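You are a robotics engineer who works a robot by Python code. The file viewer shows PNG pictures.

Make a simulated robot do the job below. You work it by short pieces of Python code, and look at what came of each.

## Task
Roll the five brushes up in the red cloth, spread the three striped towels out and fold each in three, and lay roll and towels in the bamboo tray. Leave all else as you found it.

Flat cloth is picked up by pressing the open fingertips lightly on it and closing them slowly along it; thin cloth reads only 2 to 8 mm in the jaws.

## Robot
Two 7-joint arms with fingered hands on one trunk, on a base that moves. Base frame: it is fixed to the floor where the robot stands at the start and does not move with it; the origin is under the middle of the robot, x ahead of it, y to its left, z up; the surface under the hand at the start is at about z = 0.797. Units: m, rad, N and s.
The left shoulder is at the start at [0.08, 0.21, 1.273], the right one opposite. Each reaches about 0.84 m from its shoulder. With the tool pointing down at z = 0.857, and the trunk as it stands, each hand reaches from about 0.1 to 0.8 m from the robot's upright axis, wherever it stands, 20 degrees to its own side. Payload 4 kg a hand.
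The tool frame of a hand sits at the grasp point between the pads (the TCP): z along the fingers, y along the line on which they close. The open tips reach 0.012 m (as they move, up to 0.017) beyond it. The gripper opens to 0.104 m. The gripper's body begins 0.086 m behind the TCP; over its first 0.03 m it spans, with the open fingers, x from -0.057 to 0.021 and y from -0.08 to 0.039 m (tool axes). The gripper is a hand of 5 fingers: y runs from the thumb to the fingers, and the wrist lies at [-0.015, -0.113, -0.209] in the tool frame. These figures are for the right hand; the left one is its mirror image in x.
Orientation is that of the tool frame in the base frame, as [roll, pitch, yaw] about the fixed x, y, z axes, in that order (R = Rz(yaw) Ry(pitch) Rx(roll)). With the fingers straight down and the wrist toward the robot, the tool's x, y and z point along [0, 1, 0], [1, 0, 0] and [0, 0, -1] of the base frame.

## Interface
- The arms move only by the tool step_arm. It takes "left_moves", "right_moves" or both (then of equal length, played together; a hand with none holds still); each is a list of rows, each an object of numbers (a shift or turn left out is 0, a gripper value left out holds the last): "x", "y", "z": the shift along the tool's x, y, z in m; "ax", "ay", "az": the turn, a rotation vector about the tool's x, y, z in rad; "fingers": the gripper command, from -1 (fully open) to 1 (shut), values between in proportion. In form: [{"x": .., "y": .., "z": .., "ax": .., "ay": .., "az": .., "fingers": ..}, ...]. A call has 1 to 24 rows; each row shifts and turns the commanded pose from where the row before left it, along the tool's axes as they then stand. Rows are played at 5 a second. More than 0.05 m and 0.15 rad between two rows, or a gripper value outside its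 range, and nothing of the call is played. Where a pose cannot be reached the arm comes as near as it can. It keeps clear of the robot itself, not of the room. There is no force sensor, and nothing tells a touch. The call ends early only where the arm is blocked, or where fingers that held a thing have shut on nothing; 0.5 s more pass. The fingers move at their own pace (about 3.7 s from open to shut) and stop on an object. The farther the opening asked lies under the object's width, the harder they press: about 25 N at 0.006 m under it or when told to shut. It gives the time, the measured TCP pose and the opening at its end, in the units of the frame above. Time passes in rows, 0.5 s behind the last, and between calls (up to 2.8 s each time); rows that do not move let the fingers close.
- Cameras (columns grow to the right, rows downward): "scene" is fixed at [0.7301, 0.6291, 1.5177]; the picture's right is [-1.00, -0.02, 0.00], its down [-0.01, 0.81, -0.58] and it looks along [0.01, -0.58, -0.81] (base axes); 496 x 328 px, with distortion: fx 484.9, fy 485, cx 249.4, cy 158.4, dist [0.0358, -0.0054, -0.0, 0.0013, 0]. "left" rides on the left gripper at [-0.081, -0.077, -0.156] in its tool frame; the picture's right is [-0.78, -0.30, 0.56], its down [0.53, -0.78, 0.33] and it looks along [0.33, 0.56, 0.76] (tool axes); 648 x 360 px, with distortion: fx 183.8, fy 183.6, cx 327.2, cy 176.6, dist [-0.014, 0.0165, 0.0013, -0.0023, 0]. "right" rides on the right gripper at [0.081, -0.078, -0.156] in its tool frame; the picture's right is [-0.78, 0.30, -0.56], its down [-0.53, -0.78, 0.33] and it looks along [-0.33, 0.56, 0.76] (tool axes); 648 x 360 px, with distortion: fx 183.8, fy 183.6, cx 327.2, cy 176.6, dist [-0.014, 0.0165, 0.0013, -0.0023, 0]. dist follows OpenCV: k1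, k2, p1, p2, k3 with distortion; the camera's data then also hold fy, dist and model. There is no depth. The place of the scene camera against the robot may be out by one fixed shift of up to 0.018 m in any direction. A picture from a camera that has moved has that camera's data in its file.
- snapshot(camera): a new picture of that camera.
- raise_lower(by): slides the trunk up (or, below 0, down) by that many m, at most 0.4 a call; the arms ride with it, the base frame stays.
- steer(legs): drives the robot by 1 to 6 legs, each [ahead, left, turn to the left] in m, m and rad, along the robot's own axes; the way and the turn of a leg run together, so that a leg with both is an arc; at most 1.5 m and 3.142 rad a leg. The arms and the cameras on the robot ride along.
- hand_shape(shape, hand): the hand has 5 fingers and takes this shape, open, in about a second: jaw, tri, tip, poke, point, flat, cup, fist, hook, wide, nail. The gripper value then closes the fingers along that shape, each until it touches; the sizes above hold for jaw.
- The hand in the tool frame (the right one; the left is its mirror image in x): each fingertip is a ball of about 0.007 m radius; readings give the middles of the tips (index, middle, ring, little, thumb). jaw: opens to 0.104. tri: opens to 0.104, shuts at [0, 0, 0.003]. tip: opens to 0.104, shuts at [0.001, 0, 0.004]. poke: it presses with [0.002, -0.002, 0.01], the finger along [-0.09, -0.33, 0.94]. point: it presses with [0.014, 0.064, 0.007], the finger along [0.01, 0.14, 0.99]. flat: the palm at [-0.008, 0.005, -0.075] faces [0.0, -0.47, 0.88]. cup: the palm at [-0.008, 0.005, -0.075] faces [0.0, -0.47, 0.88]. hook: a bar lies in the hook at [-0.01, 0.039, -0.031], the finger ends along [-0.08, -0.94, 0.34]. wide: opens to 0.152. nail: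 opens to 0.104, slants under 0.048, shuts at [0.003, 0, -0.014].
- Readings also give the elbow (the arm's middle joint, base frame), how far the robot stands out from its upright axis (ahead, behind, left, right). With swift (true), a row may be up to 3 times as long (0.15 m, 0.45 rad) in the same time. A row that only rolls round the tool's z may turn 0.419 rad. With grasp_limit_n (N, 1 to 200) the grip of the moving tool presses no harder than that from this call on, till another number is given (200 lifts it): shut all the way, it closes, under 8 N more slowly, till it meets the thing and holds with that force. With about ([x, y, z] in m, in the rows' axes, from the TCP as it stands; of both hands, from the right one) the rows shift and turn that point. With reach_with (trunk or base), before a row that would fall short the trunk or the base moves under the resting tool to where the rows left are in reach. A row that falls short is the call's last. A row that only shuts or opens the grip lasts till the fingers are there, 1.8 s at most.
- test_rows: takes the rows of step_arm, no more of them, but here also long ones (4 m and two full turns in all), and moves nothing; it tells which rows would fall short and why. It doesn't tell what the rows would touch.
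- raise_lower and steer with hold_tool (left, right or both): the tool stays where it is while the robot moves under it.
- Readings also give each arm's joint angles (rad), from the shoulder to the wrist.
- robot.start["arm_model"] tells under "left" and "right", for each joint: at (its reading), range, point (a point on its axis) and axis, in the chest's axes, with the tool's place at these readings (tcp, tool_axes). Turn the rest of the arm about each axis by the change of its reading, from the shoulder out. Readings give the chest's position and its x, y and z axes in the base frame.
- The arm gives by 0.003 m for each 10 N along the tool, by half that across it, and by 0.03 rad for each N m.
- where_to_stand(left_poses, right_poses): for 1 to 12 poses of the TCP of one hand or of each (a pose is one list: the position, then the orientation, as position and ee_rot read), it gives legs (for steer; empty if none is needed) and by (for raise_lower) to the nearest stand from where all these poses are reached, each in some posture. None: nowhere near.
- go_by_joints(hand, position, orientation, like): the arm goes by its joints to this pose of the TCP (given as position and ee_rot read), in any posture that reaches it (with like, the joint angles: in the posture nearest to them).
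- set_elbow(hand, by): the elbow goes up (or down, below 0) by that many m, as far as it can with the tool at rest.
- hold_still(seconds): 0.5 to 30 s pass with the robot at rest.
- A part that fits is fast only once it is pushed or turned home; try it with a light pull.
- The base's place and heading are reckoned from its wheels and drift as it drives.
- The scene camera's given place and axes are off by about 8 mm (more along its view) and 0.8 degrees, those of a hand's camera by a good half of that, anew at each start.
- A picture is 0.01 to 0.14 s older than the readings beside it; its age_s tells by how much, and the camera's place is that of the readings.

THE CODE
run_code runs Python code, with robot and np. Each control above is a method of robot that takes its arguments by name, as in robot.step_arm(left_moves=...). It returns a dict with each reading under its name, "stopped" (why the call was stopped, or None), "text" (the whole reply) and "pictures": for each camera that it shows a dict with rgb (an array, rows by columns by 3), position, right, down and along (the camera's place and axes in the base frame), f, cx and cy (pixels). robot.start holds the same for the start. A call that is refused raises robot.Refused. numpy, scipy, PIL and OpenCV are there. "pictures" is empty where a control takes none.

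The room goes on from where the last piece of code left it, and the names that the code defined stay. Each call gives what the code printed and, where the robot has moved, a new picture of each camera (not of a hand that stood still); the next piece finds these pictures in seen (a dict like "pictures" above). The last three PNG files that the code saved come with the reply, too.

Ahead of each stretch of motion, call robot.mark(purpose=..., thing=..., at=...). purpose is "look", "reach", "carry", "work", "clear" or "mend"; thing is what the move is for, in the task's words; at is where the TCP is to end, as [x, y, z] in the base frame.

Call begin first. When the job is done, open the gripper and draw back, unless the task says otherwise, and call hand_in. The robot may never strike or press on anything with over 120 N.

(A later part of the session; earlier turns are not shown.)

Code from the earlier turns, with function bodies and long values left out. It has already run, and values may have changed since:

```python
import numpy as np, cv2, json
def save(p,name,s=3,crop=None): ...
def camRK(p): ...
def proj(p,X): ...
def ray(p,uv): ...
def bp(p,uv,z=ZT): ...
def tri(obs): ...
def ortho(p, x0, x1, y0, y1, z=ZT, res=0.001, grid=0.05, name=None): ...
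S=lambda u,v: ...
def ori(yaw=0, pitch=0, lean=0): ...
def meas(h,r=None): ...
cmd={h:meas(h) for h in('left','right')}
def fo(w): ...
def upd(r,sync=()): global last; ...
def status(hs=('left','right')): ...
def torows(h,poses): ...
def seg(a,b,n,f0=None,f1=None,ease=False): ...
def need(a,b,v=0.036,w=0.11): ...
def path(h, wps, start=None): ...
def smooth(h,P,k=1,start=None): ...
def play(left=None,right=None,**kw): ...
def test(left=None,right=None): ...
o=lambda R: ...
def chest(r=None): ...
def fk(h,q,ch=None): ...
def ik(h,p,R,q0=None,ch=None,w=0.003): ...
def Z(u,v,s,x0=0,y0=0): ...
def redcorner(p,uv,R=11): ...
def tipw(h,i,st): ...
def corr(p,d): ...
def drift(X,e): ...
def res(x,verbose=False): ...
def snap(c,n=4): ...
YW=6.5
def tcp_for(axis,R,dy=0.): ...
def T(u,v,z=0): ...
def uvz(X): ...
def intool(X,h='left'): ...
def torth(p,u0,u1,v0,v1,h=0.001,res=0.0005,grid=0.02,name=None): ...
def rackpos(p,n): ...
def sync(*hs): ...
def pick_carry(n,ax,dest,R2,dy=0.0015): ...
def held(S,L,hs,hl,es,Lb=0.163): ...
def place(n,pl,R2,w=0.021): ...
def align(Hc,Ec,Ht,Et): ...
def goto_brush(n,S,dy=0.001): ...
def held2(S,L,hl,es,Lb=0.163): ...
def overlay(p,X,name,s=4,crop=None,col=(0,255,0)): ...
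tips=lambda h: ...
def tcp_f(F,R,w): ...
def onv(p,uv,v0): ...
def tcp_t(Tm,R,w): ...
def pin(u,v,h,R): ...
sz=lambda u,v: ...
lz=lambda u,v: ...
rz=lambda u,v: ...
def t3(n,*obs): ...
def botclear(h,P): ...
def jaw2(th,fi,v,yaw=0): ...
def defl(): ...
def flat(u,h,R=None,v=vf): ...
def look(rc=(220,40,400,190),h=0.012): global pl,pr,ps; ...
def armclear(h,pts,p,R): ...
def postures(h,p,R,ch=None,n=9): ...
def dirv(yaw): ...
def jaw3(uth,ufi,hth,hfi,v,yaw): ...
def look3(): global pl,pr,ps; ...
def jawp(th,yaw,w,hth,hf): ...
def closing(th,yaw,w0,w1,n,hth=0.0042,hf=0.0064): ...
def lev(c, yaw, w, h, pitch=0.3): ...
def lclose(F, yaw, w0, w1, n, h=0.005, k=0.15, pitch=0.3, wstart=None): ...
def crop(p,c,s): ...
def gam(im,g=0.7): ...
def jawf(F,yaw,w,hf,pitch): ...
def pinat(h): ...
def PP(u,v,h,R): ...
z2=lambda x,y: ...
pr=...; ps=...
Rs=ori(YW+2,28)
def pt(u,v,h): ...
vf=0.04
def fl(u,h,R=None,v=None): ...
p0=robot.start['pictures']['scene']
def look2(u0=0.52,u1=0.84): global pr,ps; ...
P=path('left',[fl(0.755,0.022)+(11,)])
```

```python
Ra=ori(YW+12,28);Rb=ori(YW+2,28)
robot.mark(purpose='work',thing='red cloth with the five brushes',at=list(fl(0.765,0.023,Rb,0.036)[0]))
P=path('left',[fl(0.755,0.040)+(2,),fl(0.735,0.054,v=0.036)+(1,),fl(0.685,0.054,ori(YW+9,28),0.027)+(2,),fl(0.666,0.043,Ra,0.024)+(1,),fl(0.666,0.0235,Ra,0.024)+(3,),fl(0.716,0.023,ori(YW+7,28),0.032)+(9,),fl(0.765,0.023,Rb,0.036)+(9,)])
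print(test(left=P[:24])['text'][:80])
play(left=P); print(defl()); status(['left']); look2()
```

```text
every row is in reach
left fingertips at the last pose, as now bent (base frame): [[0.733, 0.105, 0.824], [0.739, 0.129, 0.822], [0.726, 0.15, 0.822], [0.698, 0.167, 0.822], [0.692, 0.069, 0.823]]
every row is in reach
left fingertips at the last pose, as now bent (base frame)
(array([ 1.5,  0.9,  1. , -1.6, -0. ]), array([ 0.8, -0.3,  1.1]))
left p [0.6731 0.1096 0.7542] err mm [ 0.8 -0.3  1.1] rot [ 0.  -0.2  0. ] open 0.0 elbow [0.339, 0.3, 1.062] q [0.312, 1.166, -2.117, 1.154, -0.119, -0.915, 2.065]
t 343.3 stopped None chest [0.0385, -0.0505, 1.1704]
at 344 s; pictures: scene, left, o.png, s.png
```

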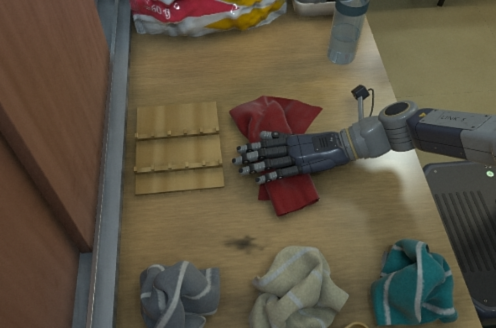

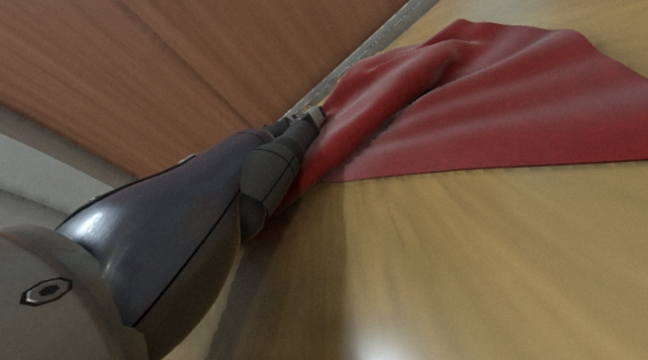

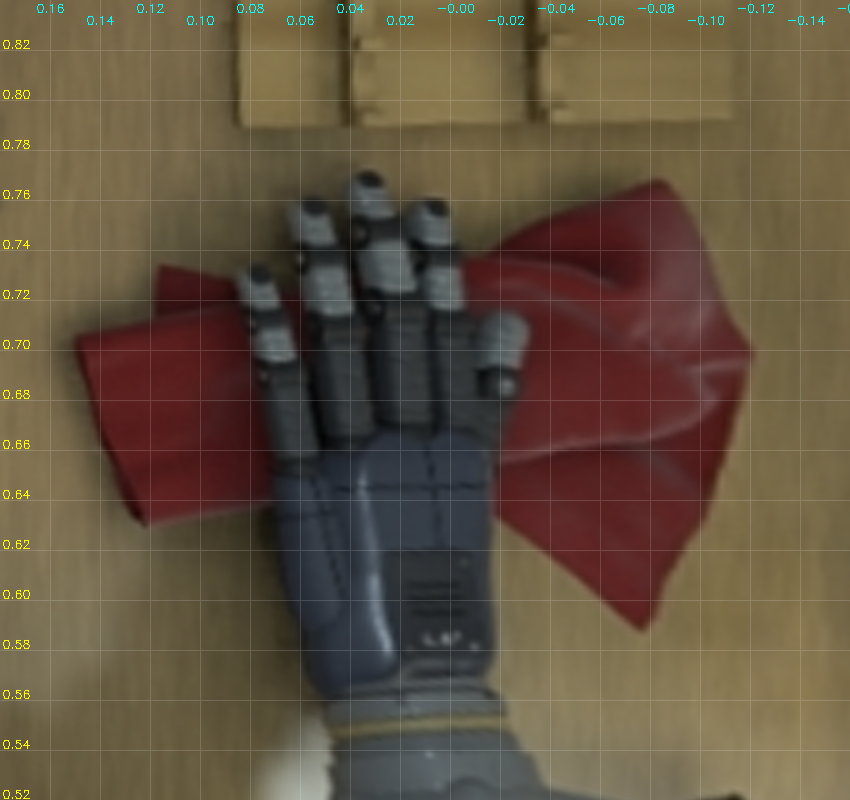

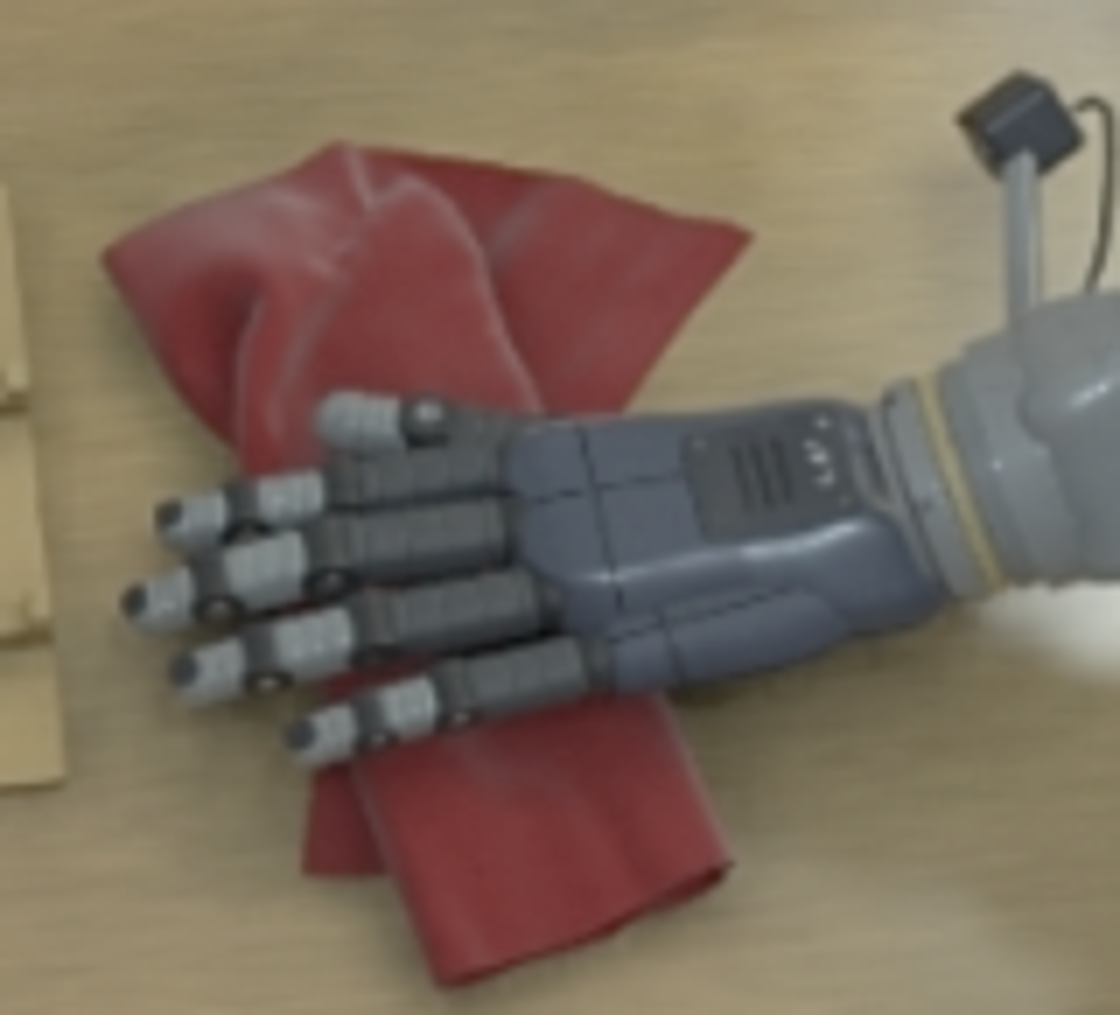

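```python
robot.mark(purpose='clear',thing='red cloth with the five brushes',at=list(fl(0.70,0.13,ori(YW+8,22),0.10)[0]))
P=path('left',[fl(0.765,0.045,Rb,0.036)+(2,),fl(0.755,0.085,ori(YW+4,26),0.05)+(2,),fl(0.66,0.14,ori(YW+8,20),0.03)+(4,)])
play(left=P); status(['left']); look2()
pl=snap('left',3); save(gam(pl['rgb']),'l.png',4,(250,0,560,240))
```

```text
left p [0.5632 0.0807 0.8836] err mm [ 1.  -0.5  1. ] rot [0.1 0.1 0.3] open 0.0 elbow [0.342, 0.331, 1.143] q [0.4, 1.45, -1.969, 1.801, 0.333, -1.403, 1.883]
t 346.6 stopped None chest [0.0384, -0.0504, 1.1708]
at 347 s; pictures: scene, left, o.png, s.png, l.png
```

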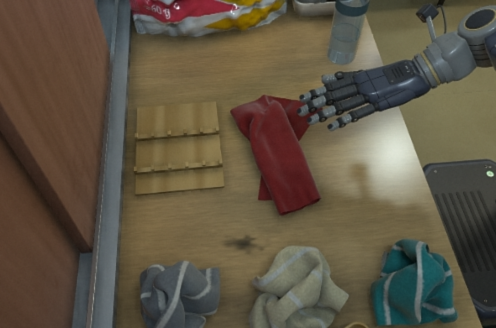

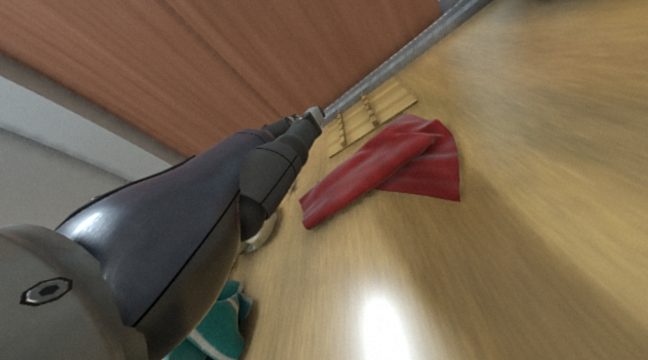

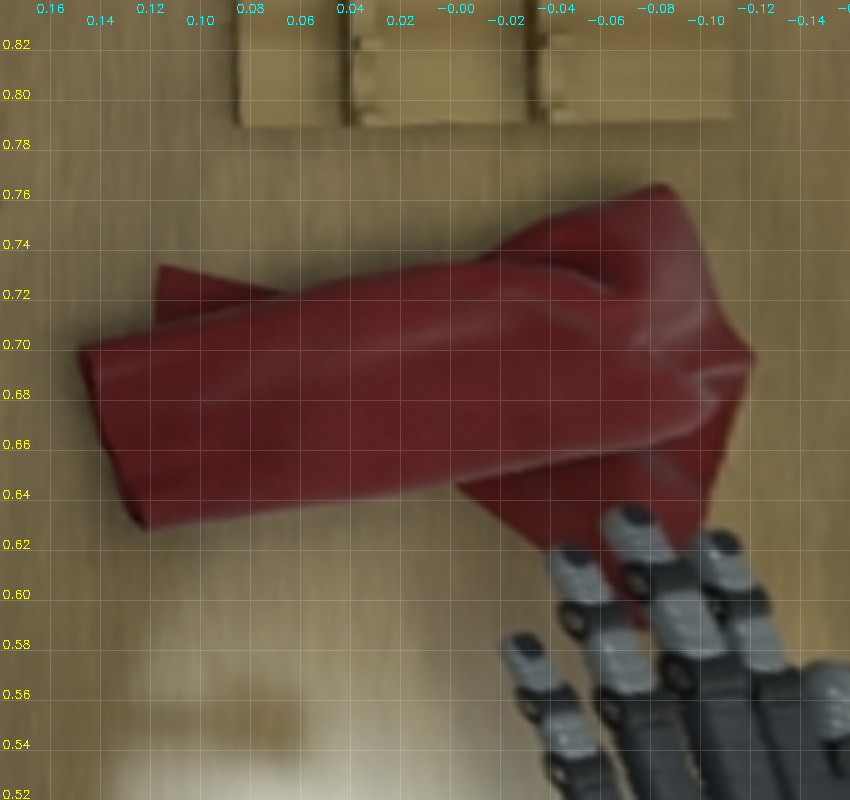

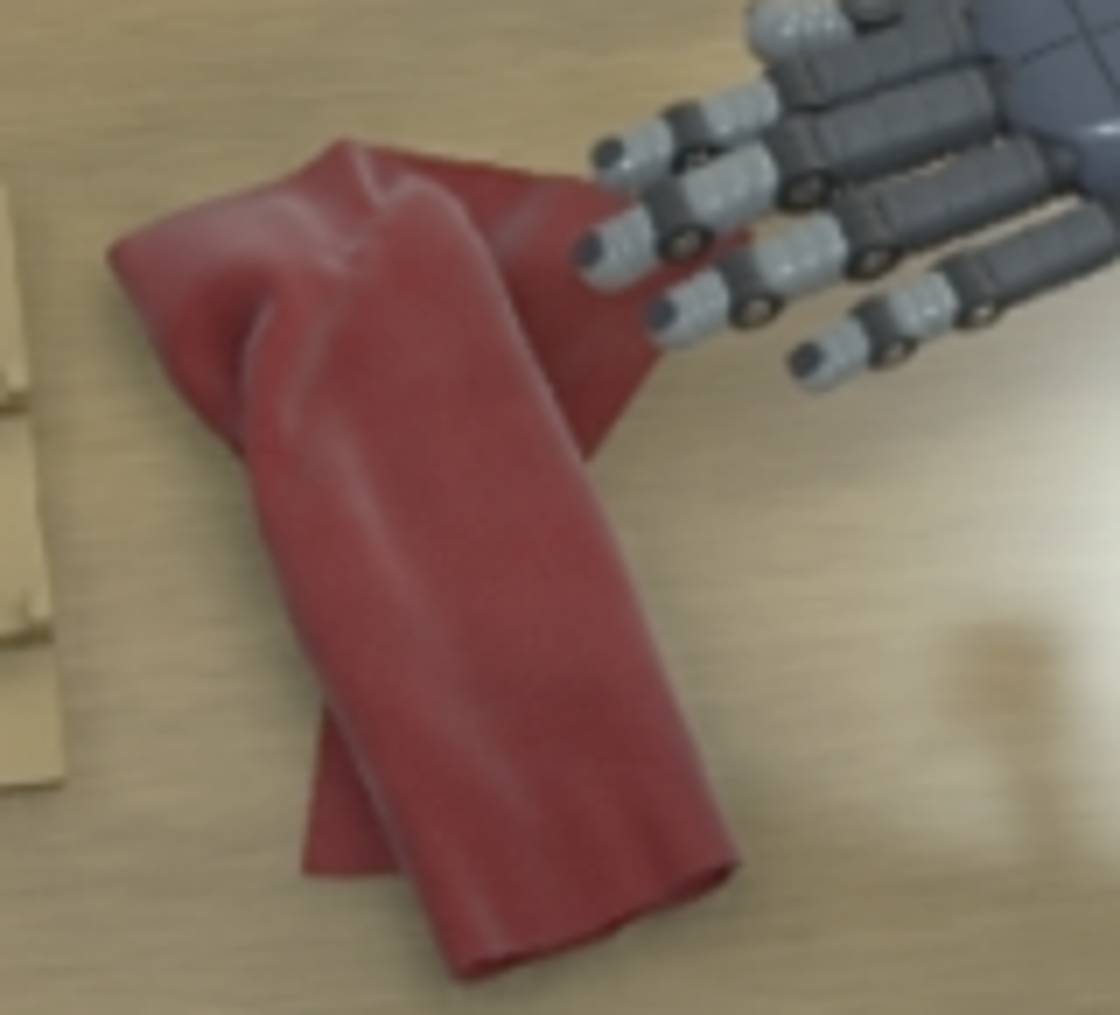

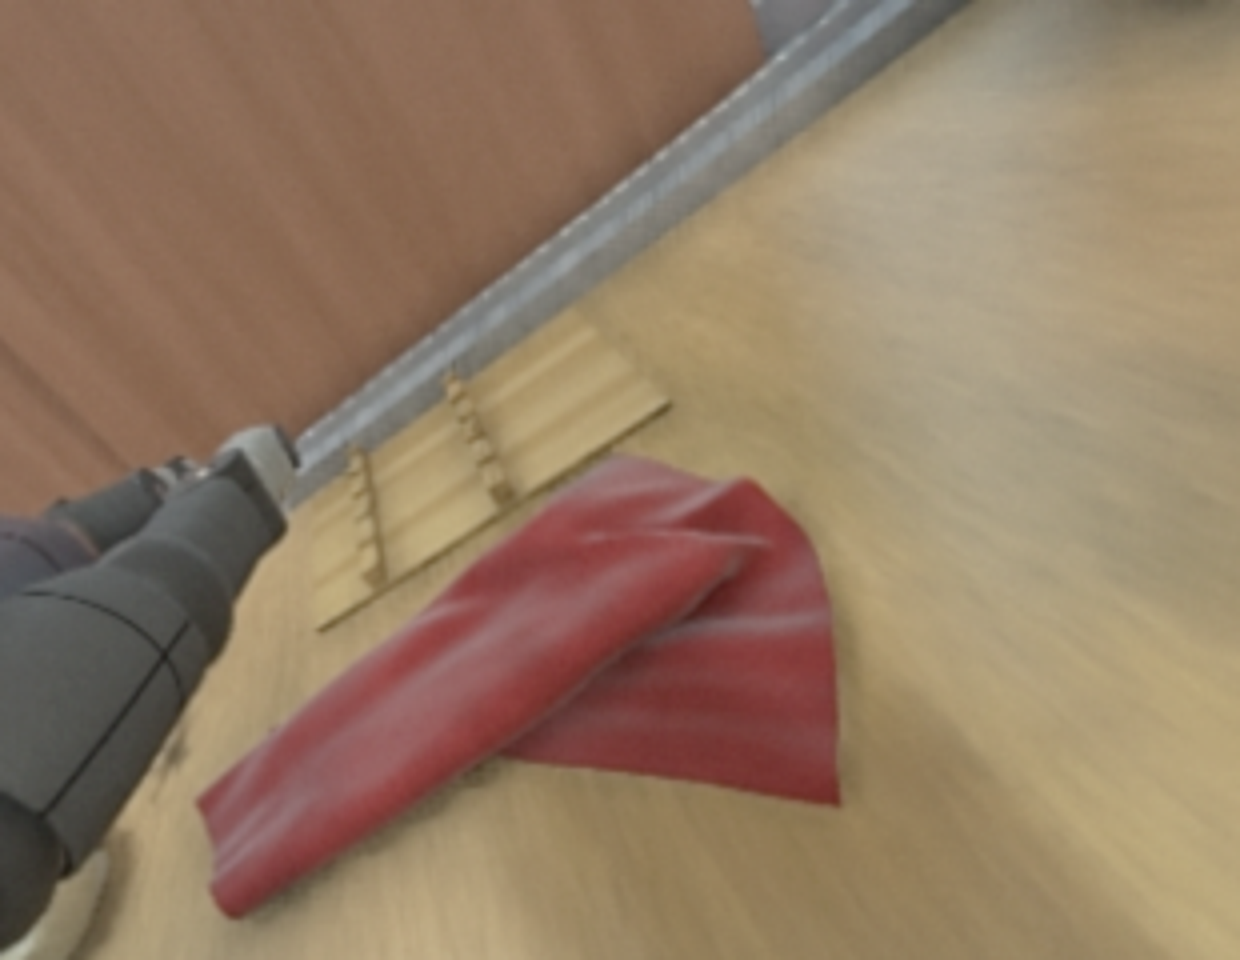

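```python
yw=10.5;C=np.array([0.6885,0.012])
G=lev(C,yw,0.104,0.0088)
robot.mark(purpose='reach',thing='roll of brushes',at=list(G[0]))
upd(robot.hand_shape(shape='jaw',hand='left')); sync('left') if sync.__code__.co_argcount else sync()
a=lev(C,yw,0.104,0.055);b=lev(C,yw,0.104,0.03)
P=path('left',[(a[0],a[1],0.104,4),(b[0],b[1],0.104,2)])
print(test(left=P)['text'][:30])
play(left=P);status(['left']);print([uvz(t).round(4) for t in tips('left')]);look2()
pl=snap('left',3); save(gam(pl['rgb']),'l.png',4,(220,0,530,240))
```

```text
every row is in reach
left fingertips at the last pose, as now bent (base frame): [[0.743, 0.101, 0.831], [0.738, 0.117, 0.829], [0.736, 0.134, 0.834], [0.726, 0.148, 0.853], [0.631, 0.066, 0.829]]
every row is in reach
left fin
left p [0.6837 0.0891 0.8325] err mm [ 1.  -0.8  1.7] rot [ 0.1  0.1 -0.1] open 0.102 elbow [0.367, 0.278, 1.124] q [0.199, 1.403, -1.792, 1.03, 0.883, -1.03, 1.304]
t 349.3 stopped None chest [0.039, -0.0505, 1.1696]
[array([0.7482, 0.0163, 0.0323]), array([0.7467, 0.0334, 0.0323]), array([0.7433, 0.0491, 0.0355]), array([0.7369, 0.0647, 0.0558]), array([0.6314, 0.0003, 0.0332])]
at 349 s; pictures: scene, left, o.png, s.png, l.png
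```

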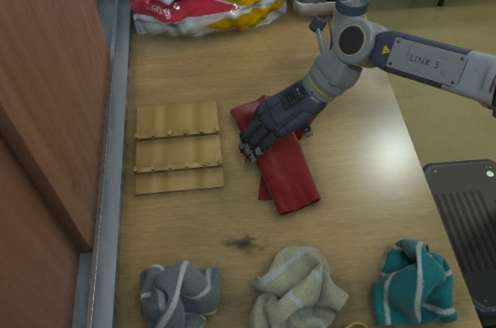

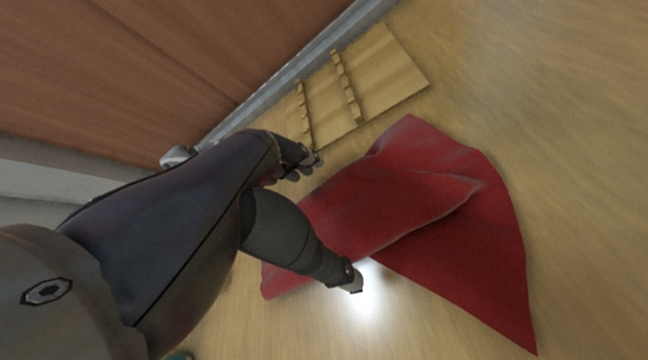

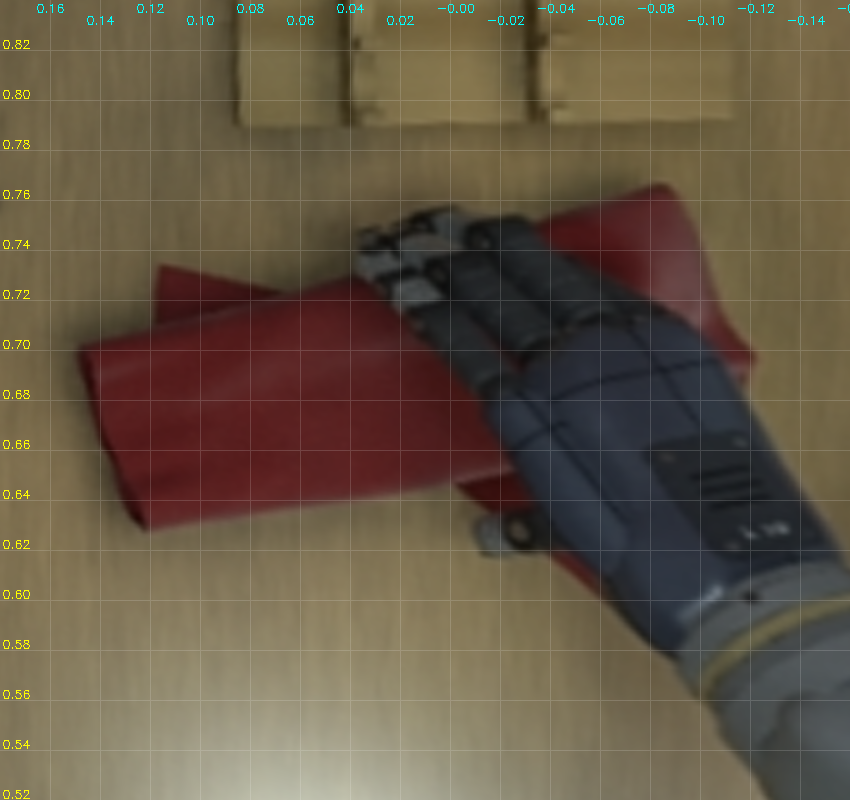

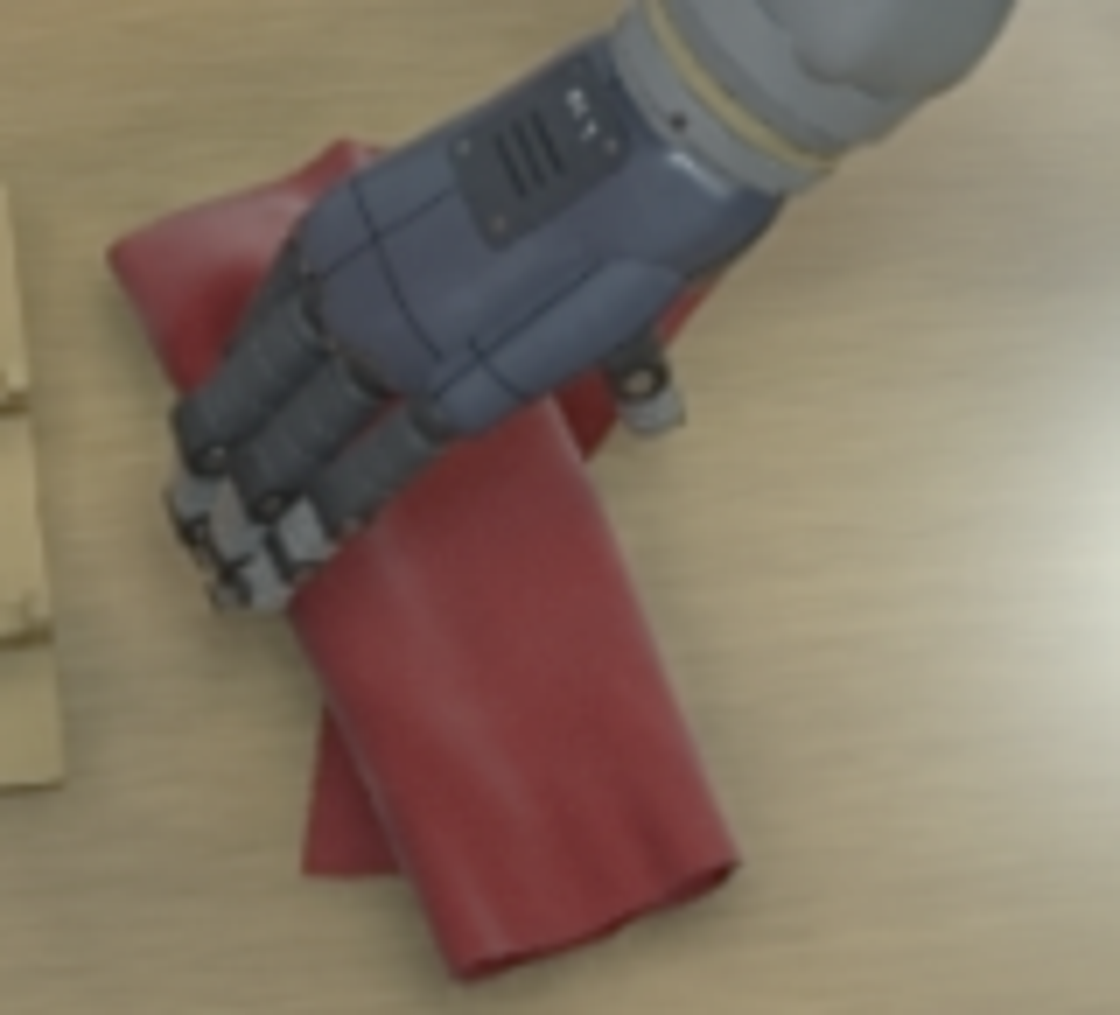

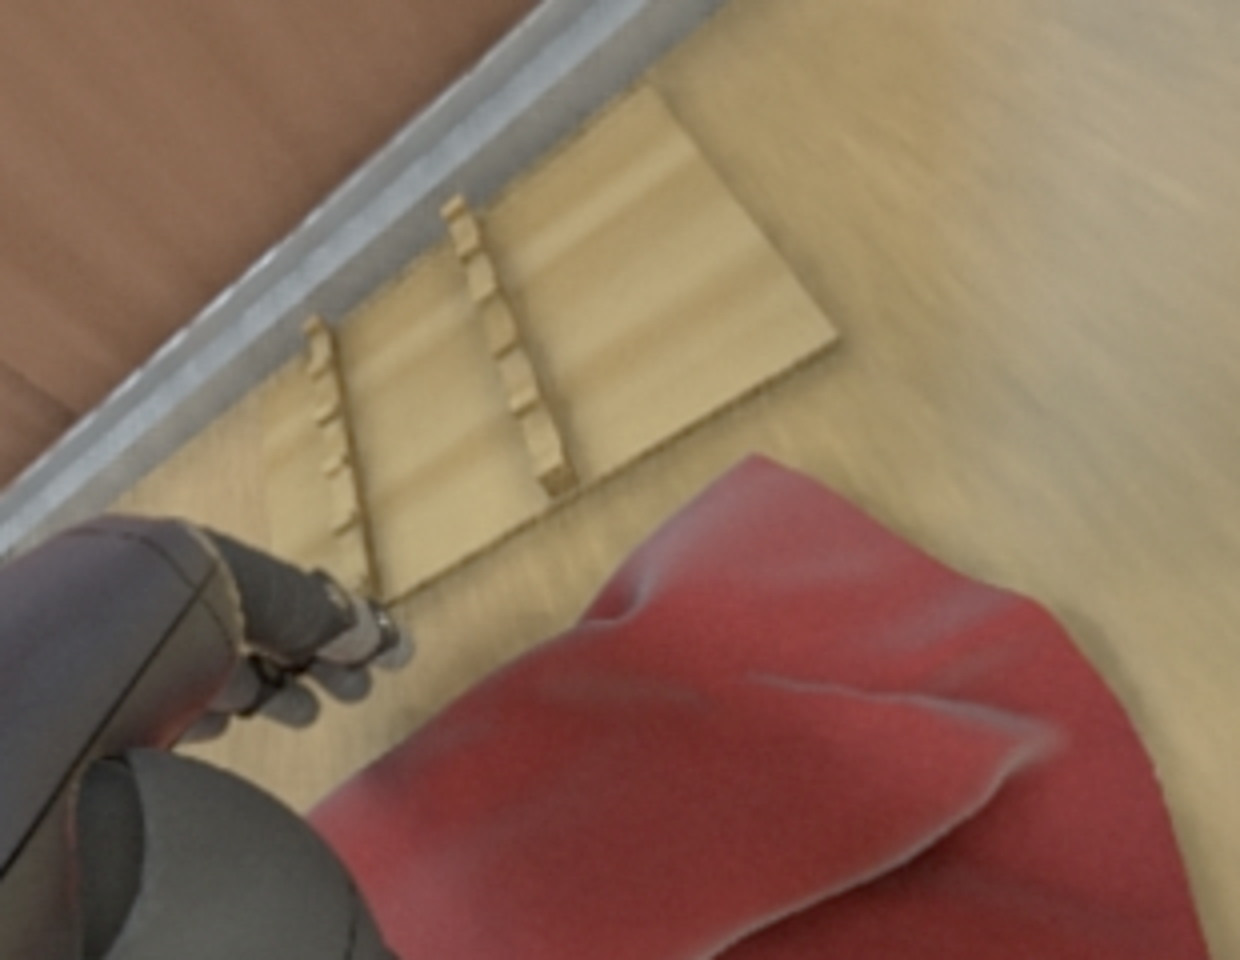

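```python
F=C+dirv(yw)*(0.104+0.0146)/2-np.array([0.001,0])
G=lev(C-np.array([0.001,0]),yw,0.104,0.0078)
P=path('left',[(G[0],G[1],0.104,3)])+lclose(F,yw,0.104,0.046,12,h=0.0075,k=0.35)
robot.mark(purpose='reach',thing='roll of brushes',at=list(P[-1][0]))
play(left=P,grasp_limit_n=5);status(['left']);print([uvz(t).round(4) for t in tips('left')]);look2()
pl=snap('left',3); save(gam(pl['rgb']),'l.png',3,(220,40,600,360))
```

```text
left p [0.6747 0.0866 0.81  ] err mm [ 1.3 -0.6  1.7] rot [-0.   0.2 -0.1] open 0.072 elbow [0.366, 0.277, 1.115] q [0.197, 1.368, -1.831, 1.038, 0.843, -1.007, 1.36]
t 354.7 stopped None chest [0.0389, -0.0505, 1.17]
[array([0.724 , 0.0122, 0.0086]), array([0.7185, 0.0281, 0.0098]), array([0.715 , 0.0432, 0.0132]), array([0.7124, 0.0596, 0.0264]), array([0.6435, 0.0021, 0.0093])]
at 356 s; pictures: scene, left, o.png, s.png, l.png
```

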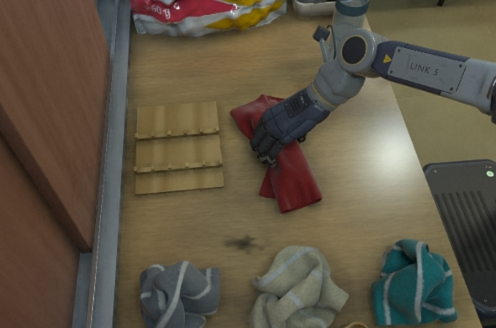

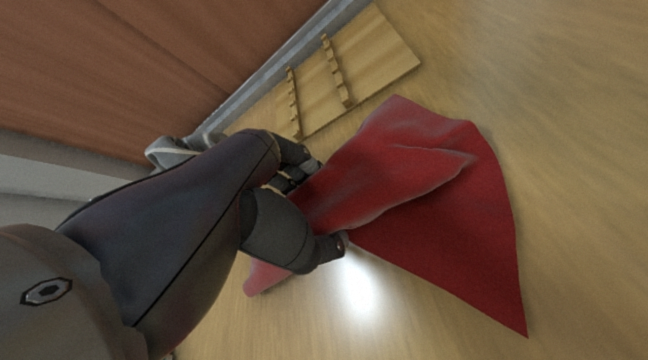

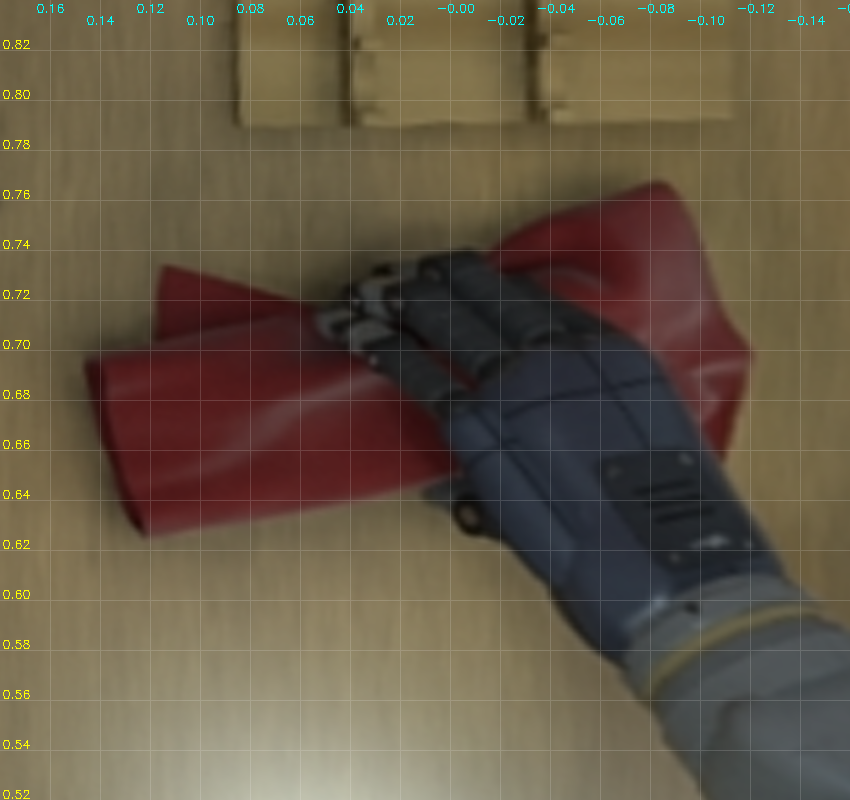

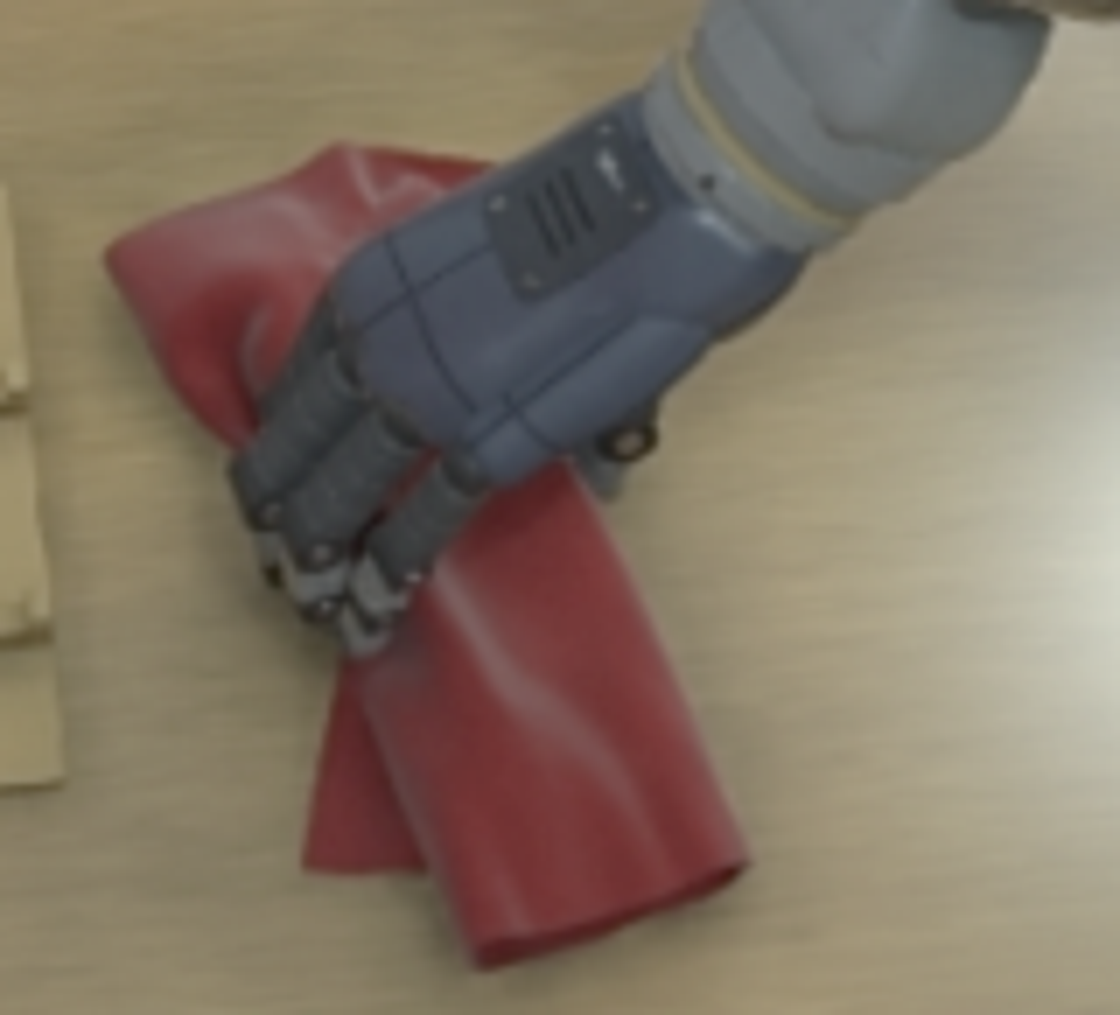

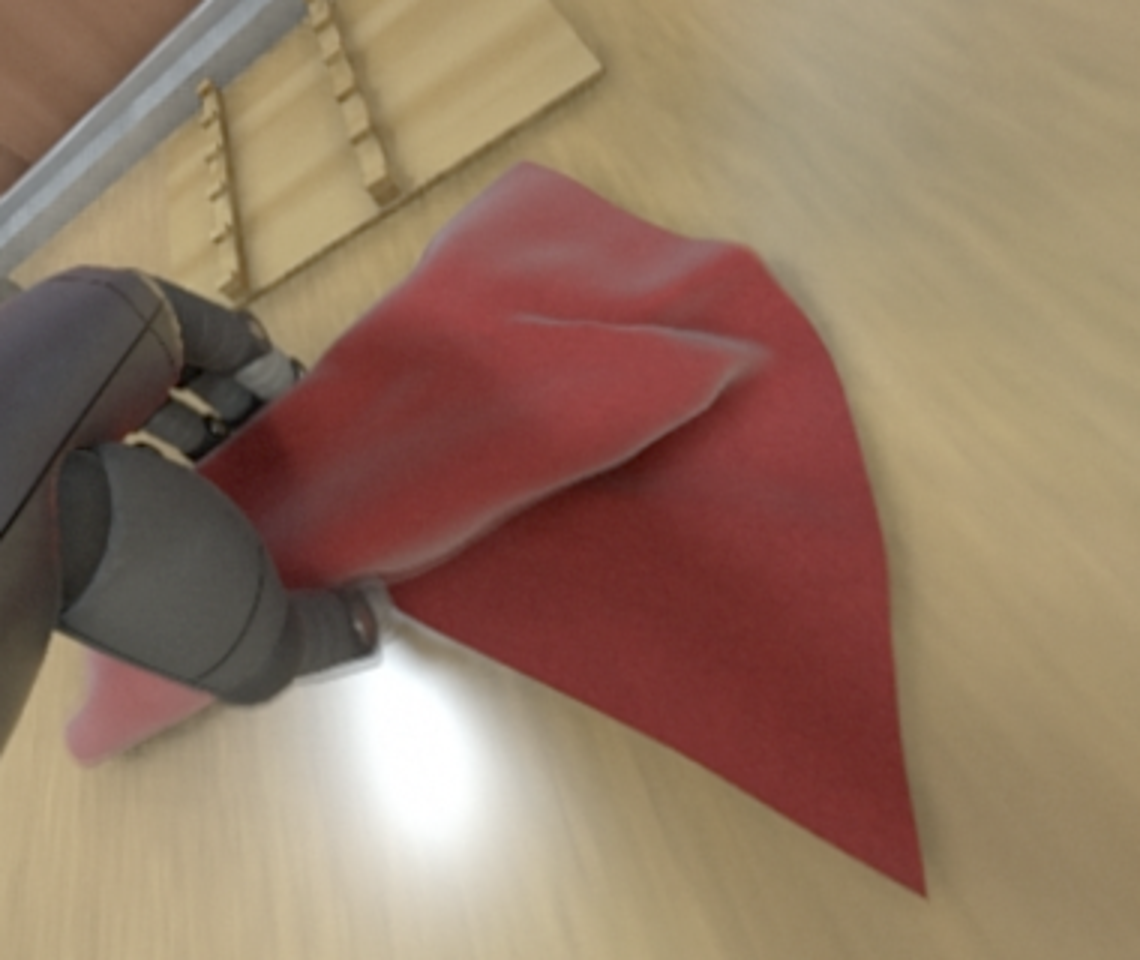

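```python
upd(robot.hold_still(seconds=0.5));status(['left']);print([uvz(t).round(4) for t in tips('left')]);look2()
pl=snap('left',3); save(gam(pl['rgb']),'l.png',3,(220,40,600,360))
```

```text
left p [0.6749 0.0865 0.8102] err mm [ 1.5 -0.7  1.9] rot [-0.   0.2 -0.1] open 0.0411 elbow [0.366, 0.277, 1.115] q [0.197, 1.368, -1.829, 1.037, 0.845, -1.005, 1.36]
t 357.2 stopped None chest [0.0388, -0.0505, 1.17]
[array([0.7109, 0.0095, 0.0084]), array([0.7061, 0.0254, 0.0088]), array([0.7046, 0.0429, 0.0124]), array([0.6974, 0.0559, 0.0267]), array([0.6554, 0.0045, 0.0105])]
at 357 s; pictures: scene, left, o.png, s.png, l.png
```

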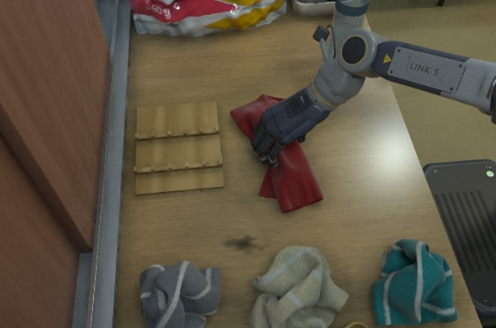

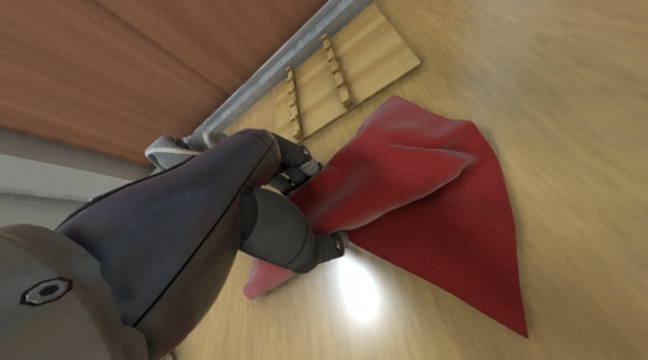

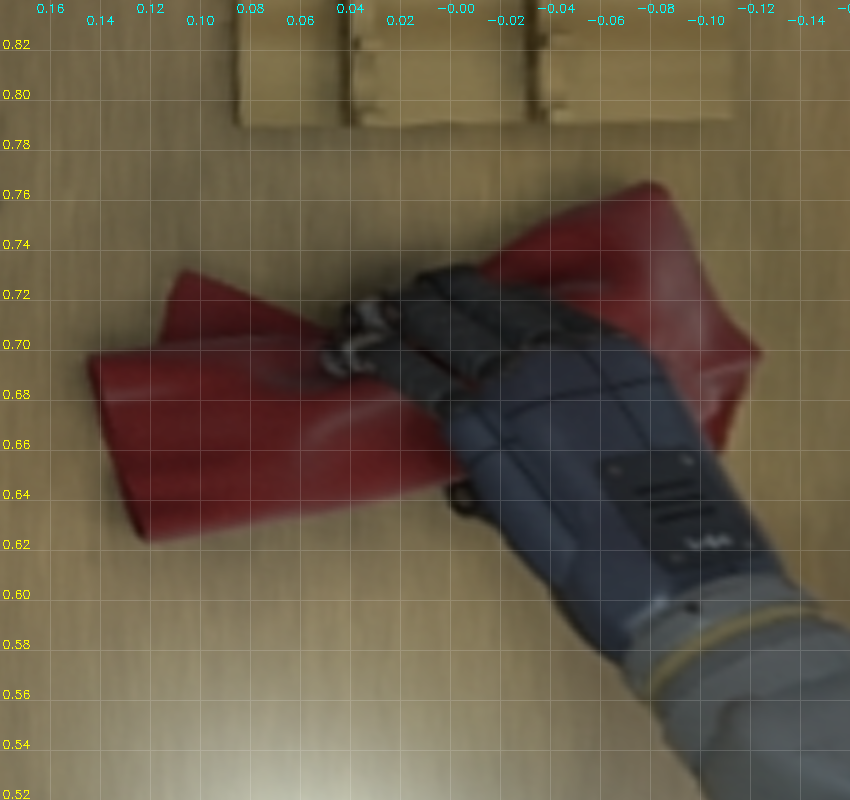

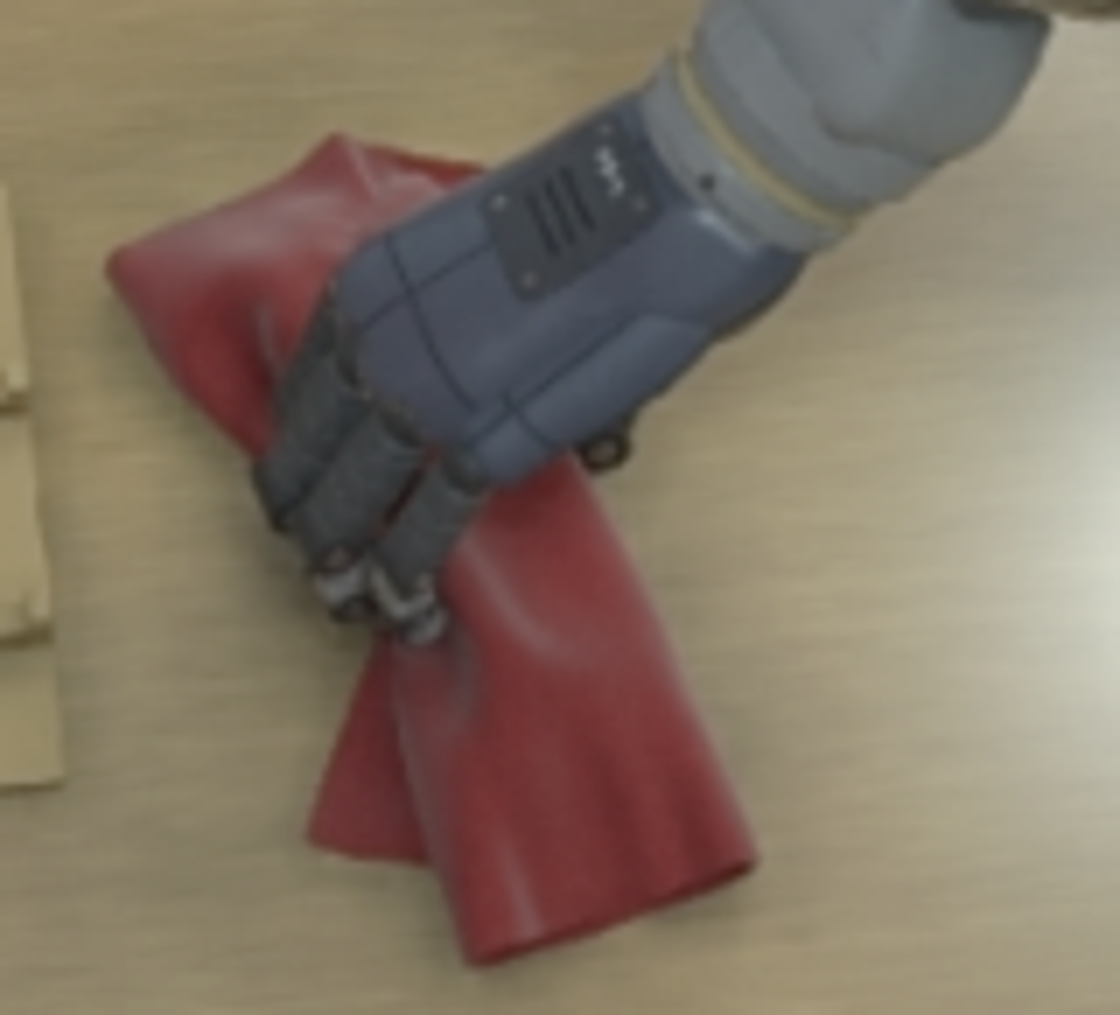

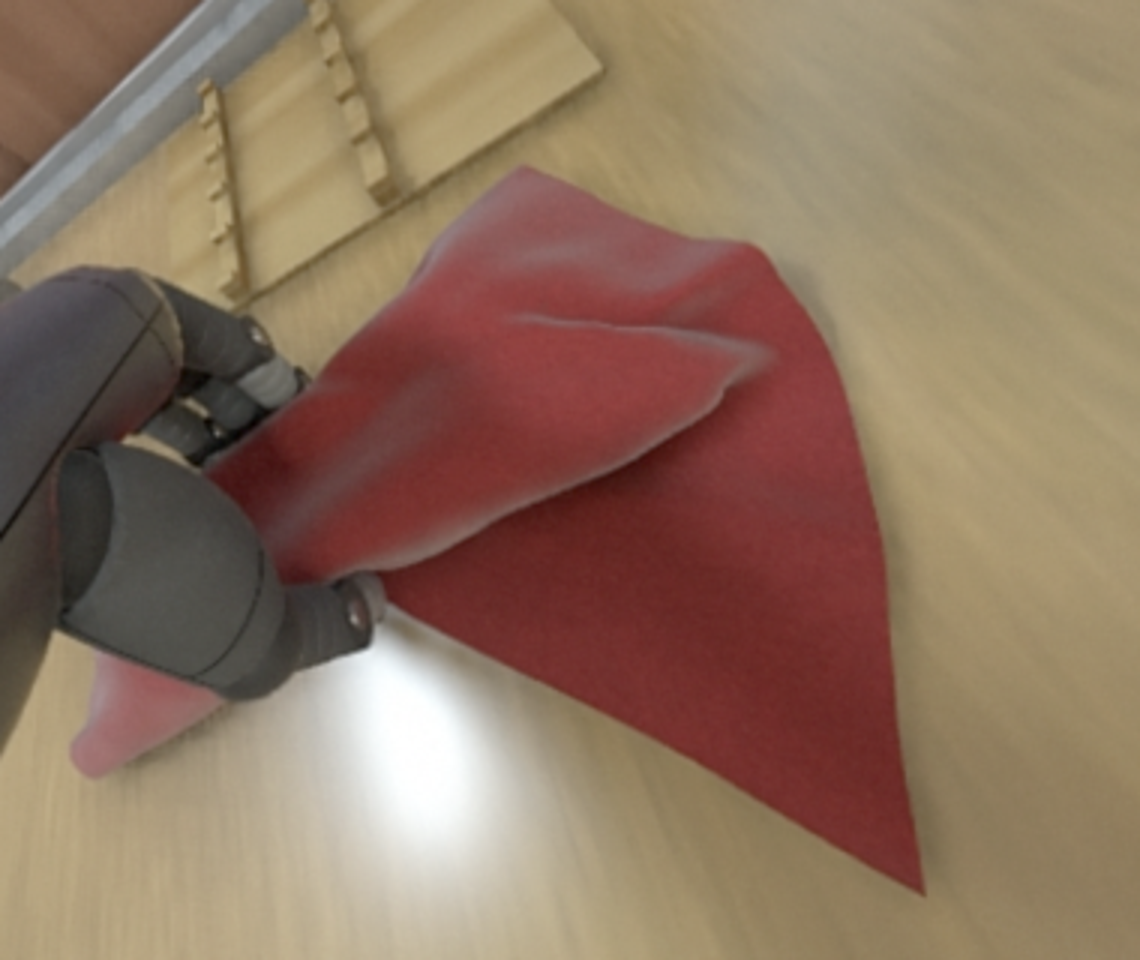

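```python
c0=uvz(cmd['left'][0])[:2]
g1=lev(c0,yw,0.028,0.0075);g2=lev(c0+np.array([-0.004,0]),yw,0.028,0.04)
robot.mark(purpose='work',thing='roll of brushes',at=list(g2[0]))
P=path('left',[(g1[0],g1[1],0.028,6),(g2[0],g2[1],None,6)])
play(left=P,grasp_limit_n=8);status(['left']);print([uvz(t).round(4) for t in tips('left')]);look2()
pl=snap('left',3); save(gam(pl['rgb']),'l.png',3,(220,40,600,360)); save(gam(pr['rgb']),'r.png',8,(270,50,400,170))
```

```text
left p [0.6714 0.0862 0.8426] err mm [ 2.  -0.5  1.8] rot [-0.   0.1 -0.1] open 0.0243 elbow [0.365, 0.286, 1.129] q [0.227, 1.419, -1.789, 1.108, 0.871, -1.072, 1.339]
t 360.3 stopped None chest [0.0388, -0.0505, 1.17]
[array([0.6991, 0.0075, 0.0416]), array([0.6919, 0.0239, 0.0411]), array([0.6997, 0.0429, 0.0452]), array([0.6856, 0.0551, 0.0592]), array([0.6589, 0.0061, 0.0429])]
at 361 s; pictures: scene, left, s.png, l.png, r.png
```

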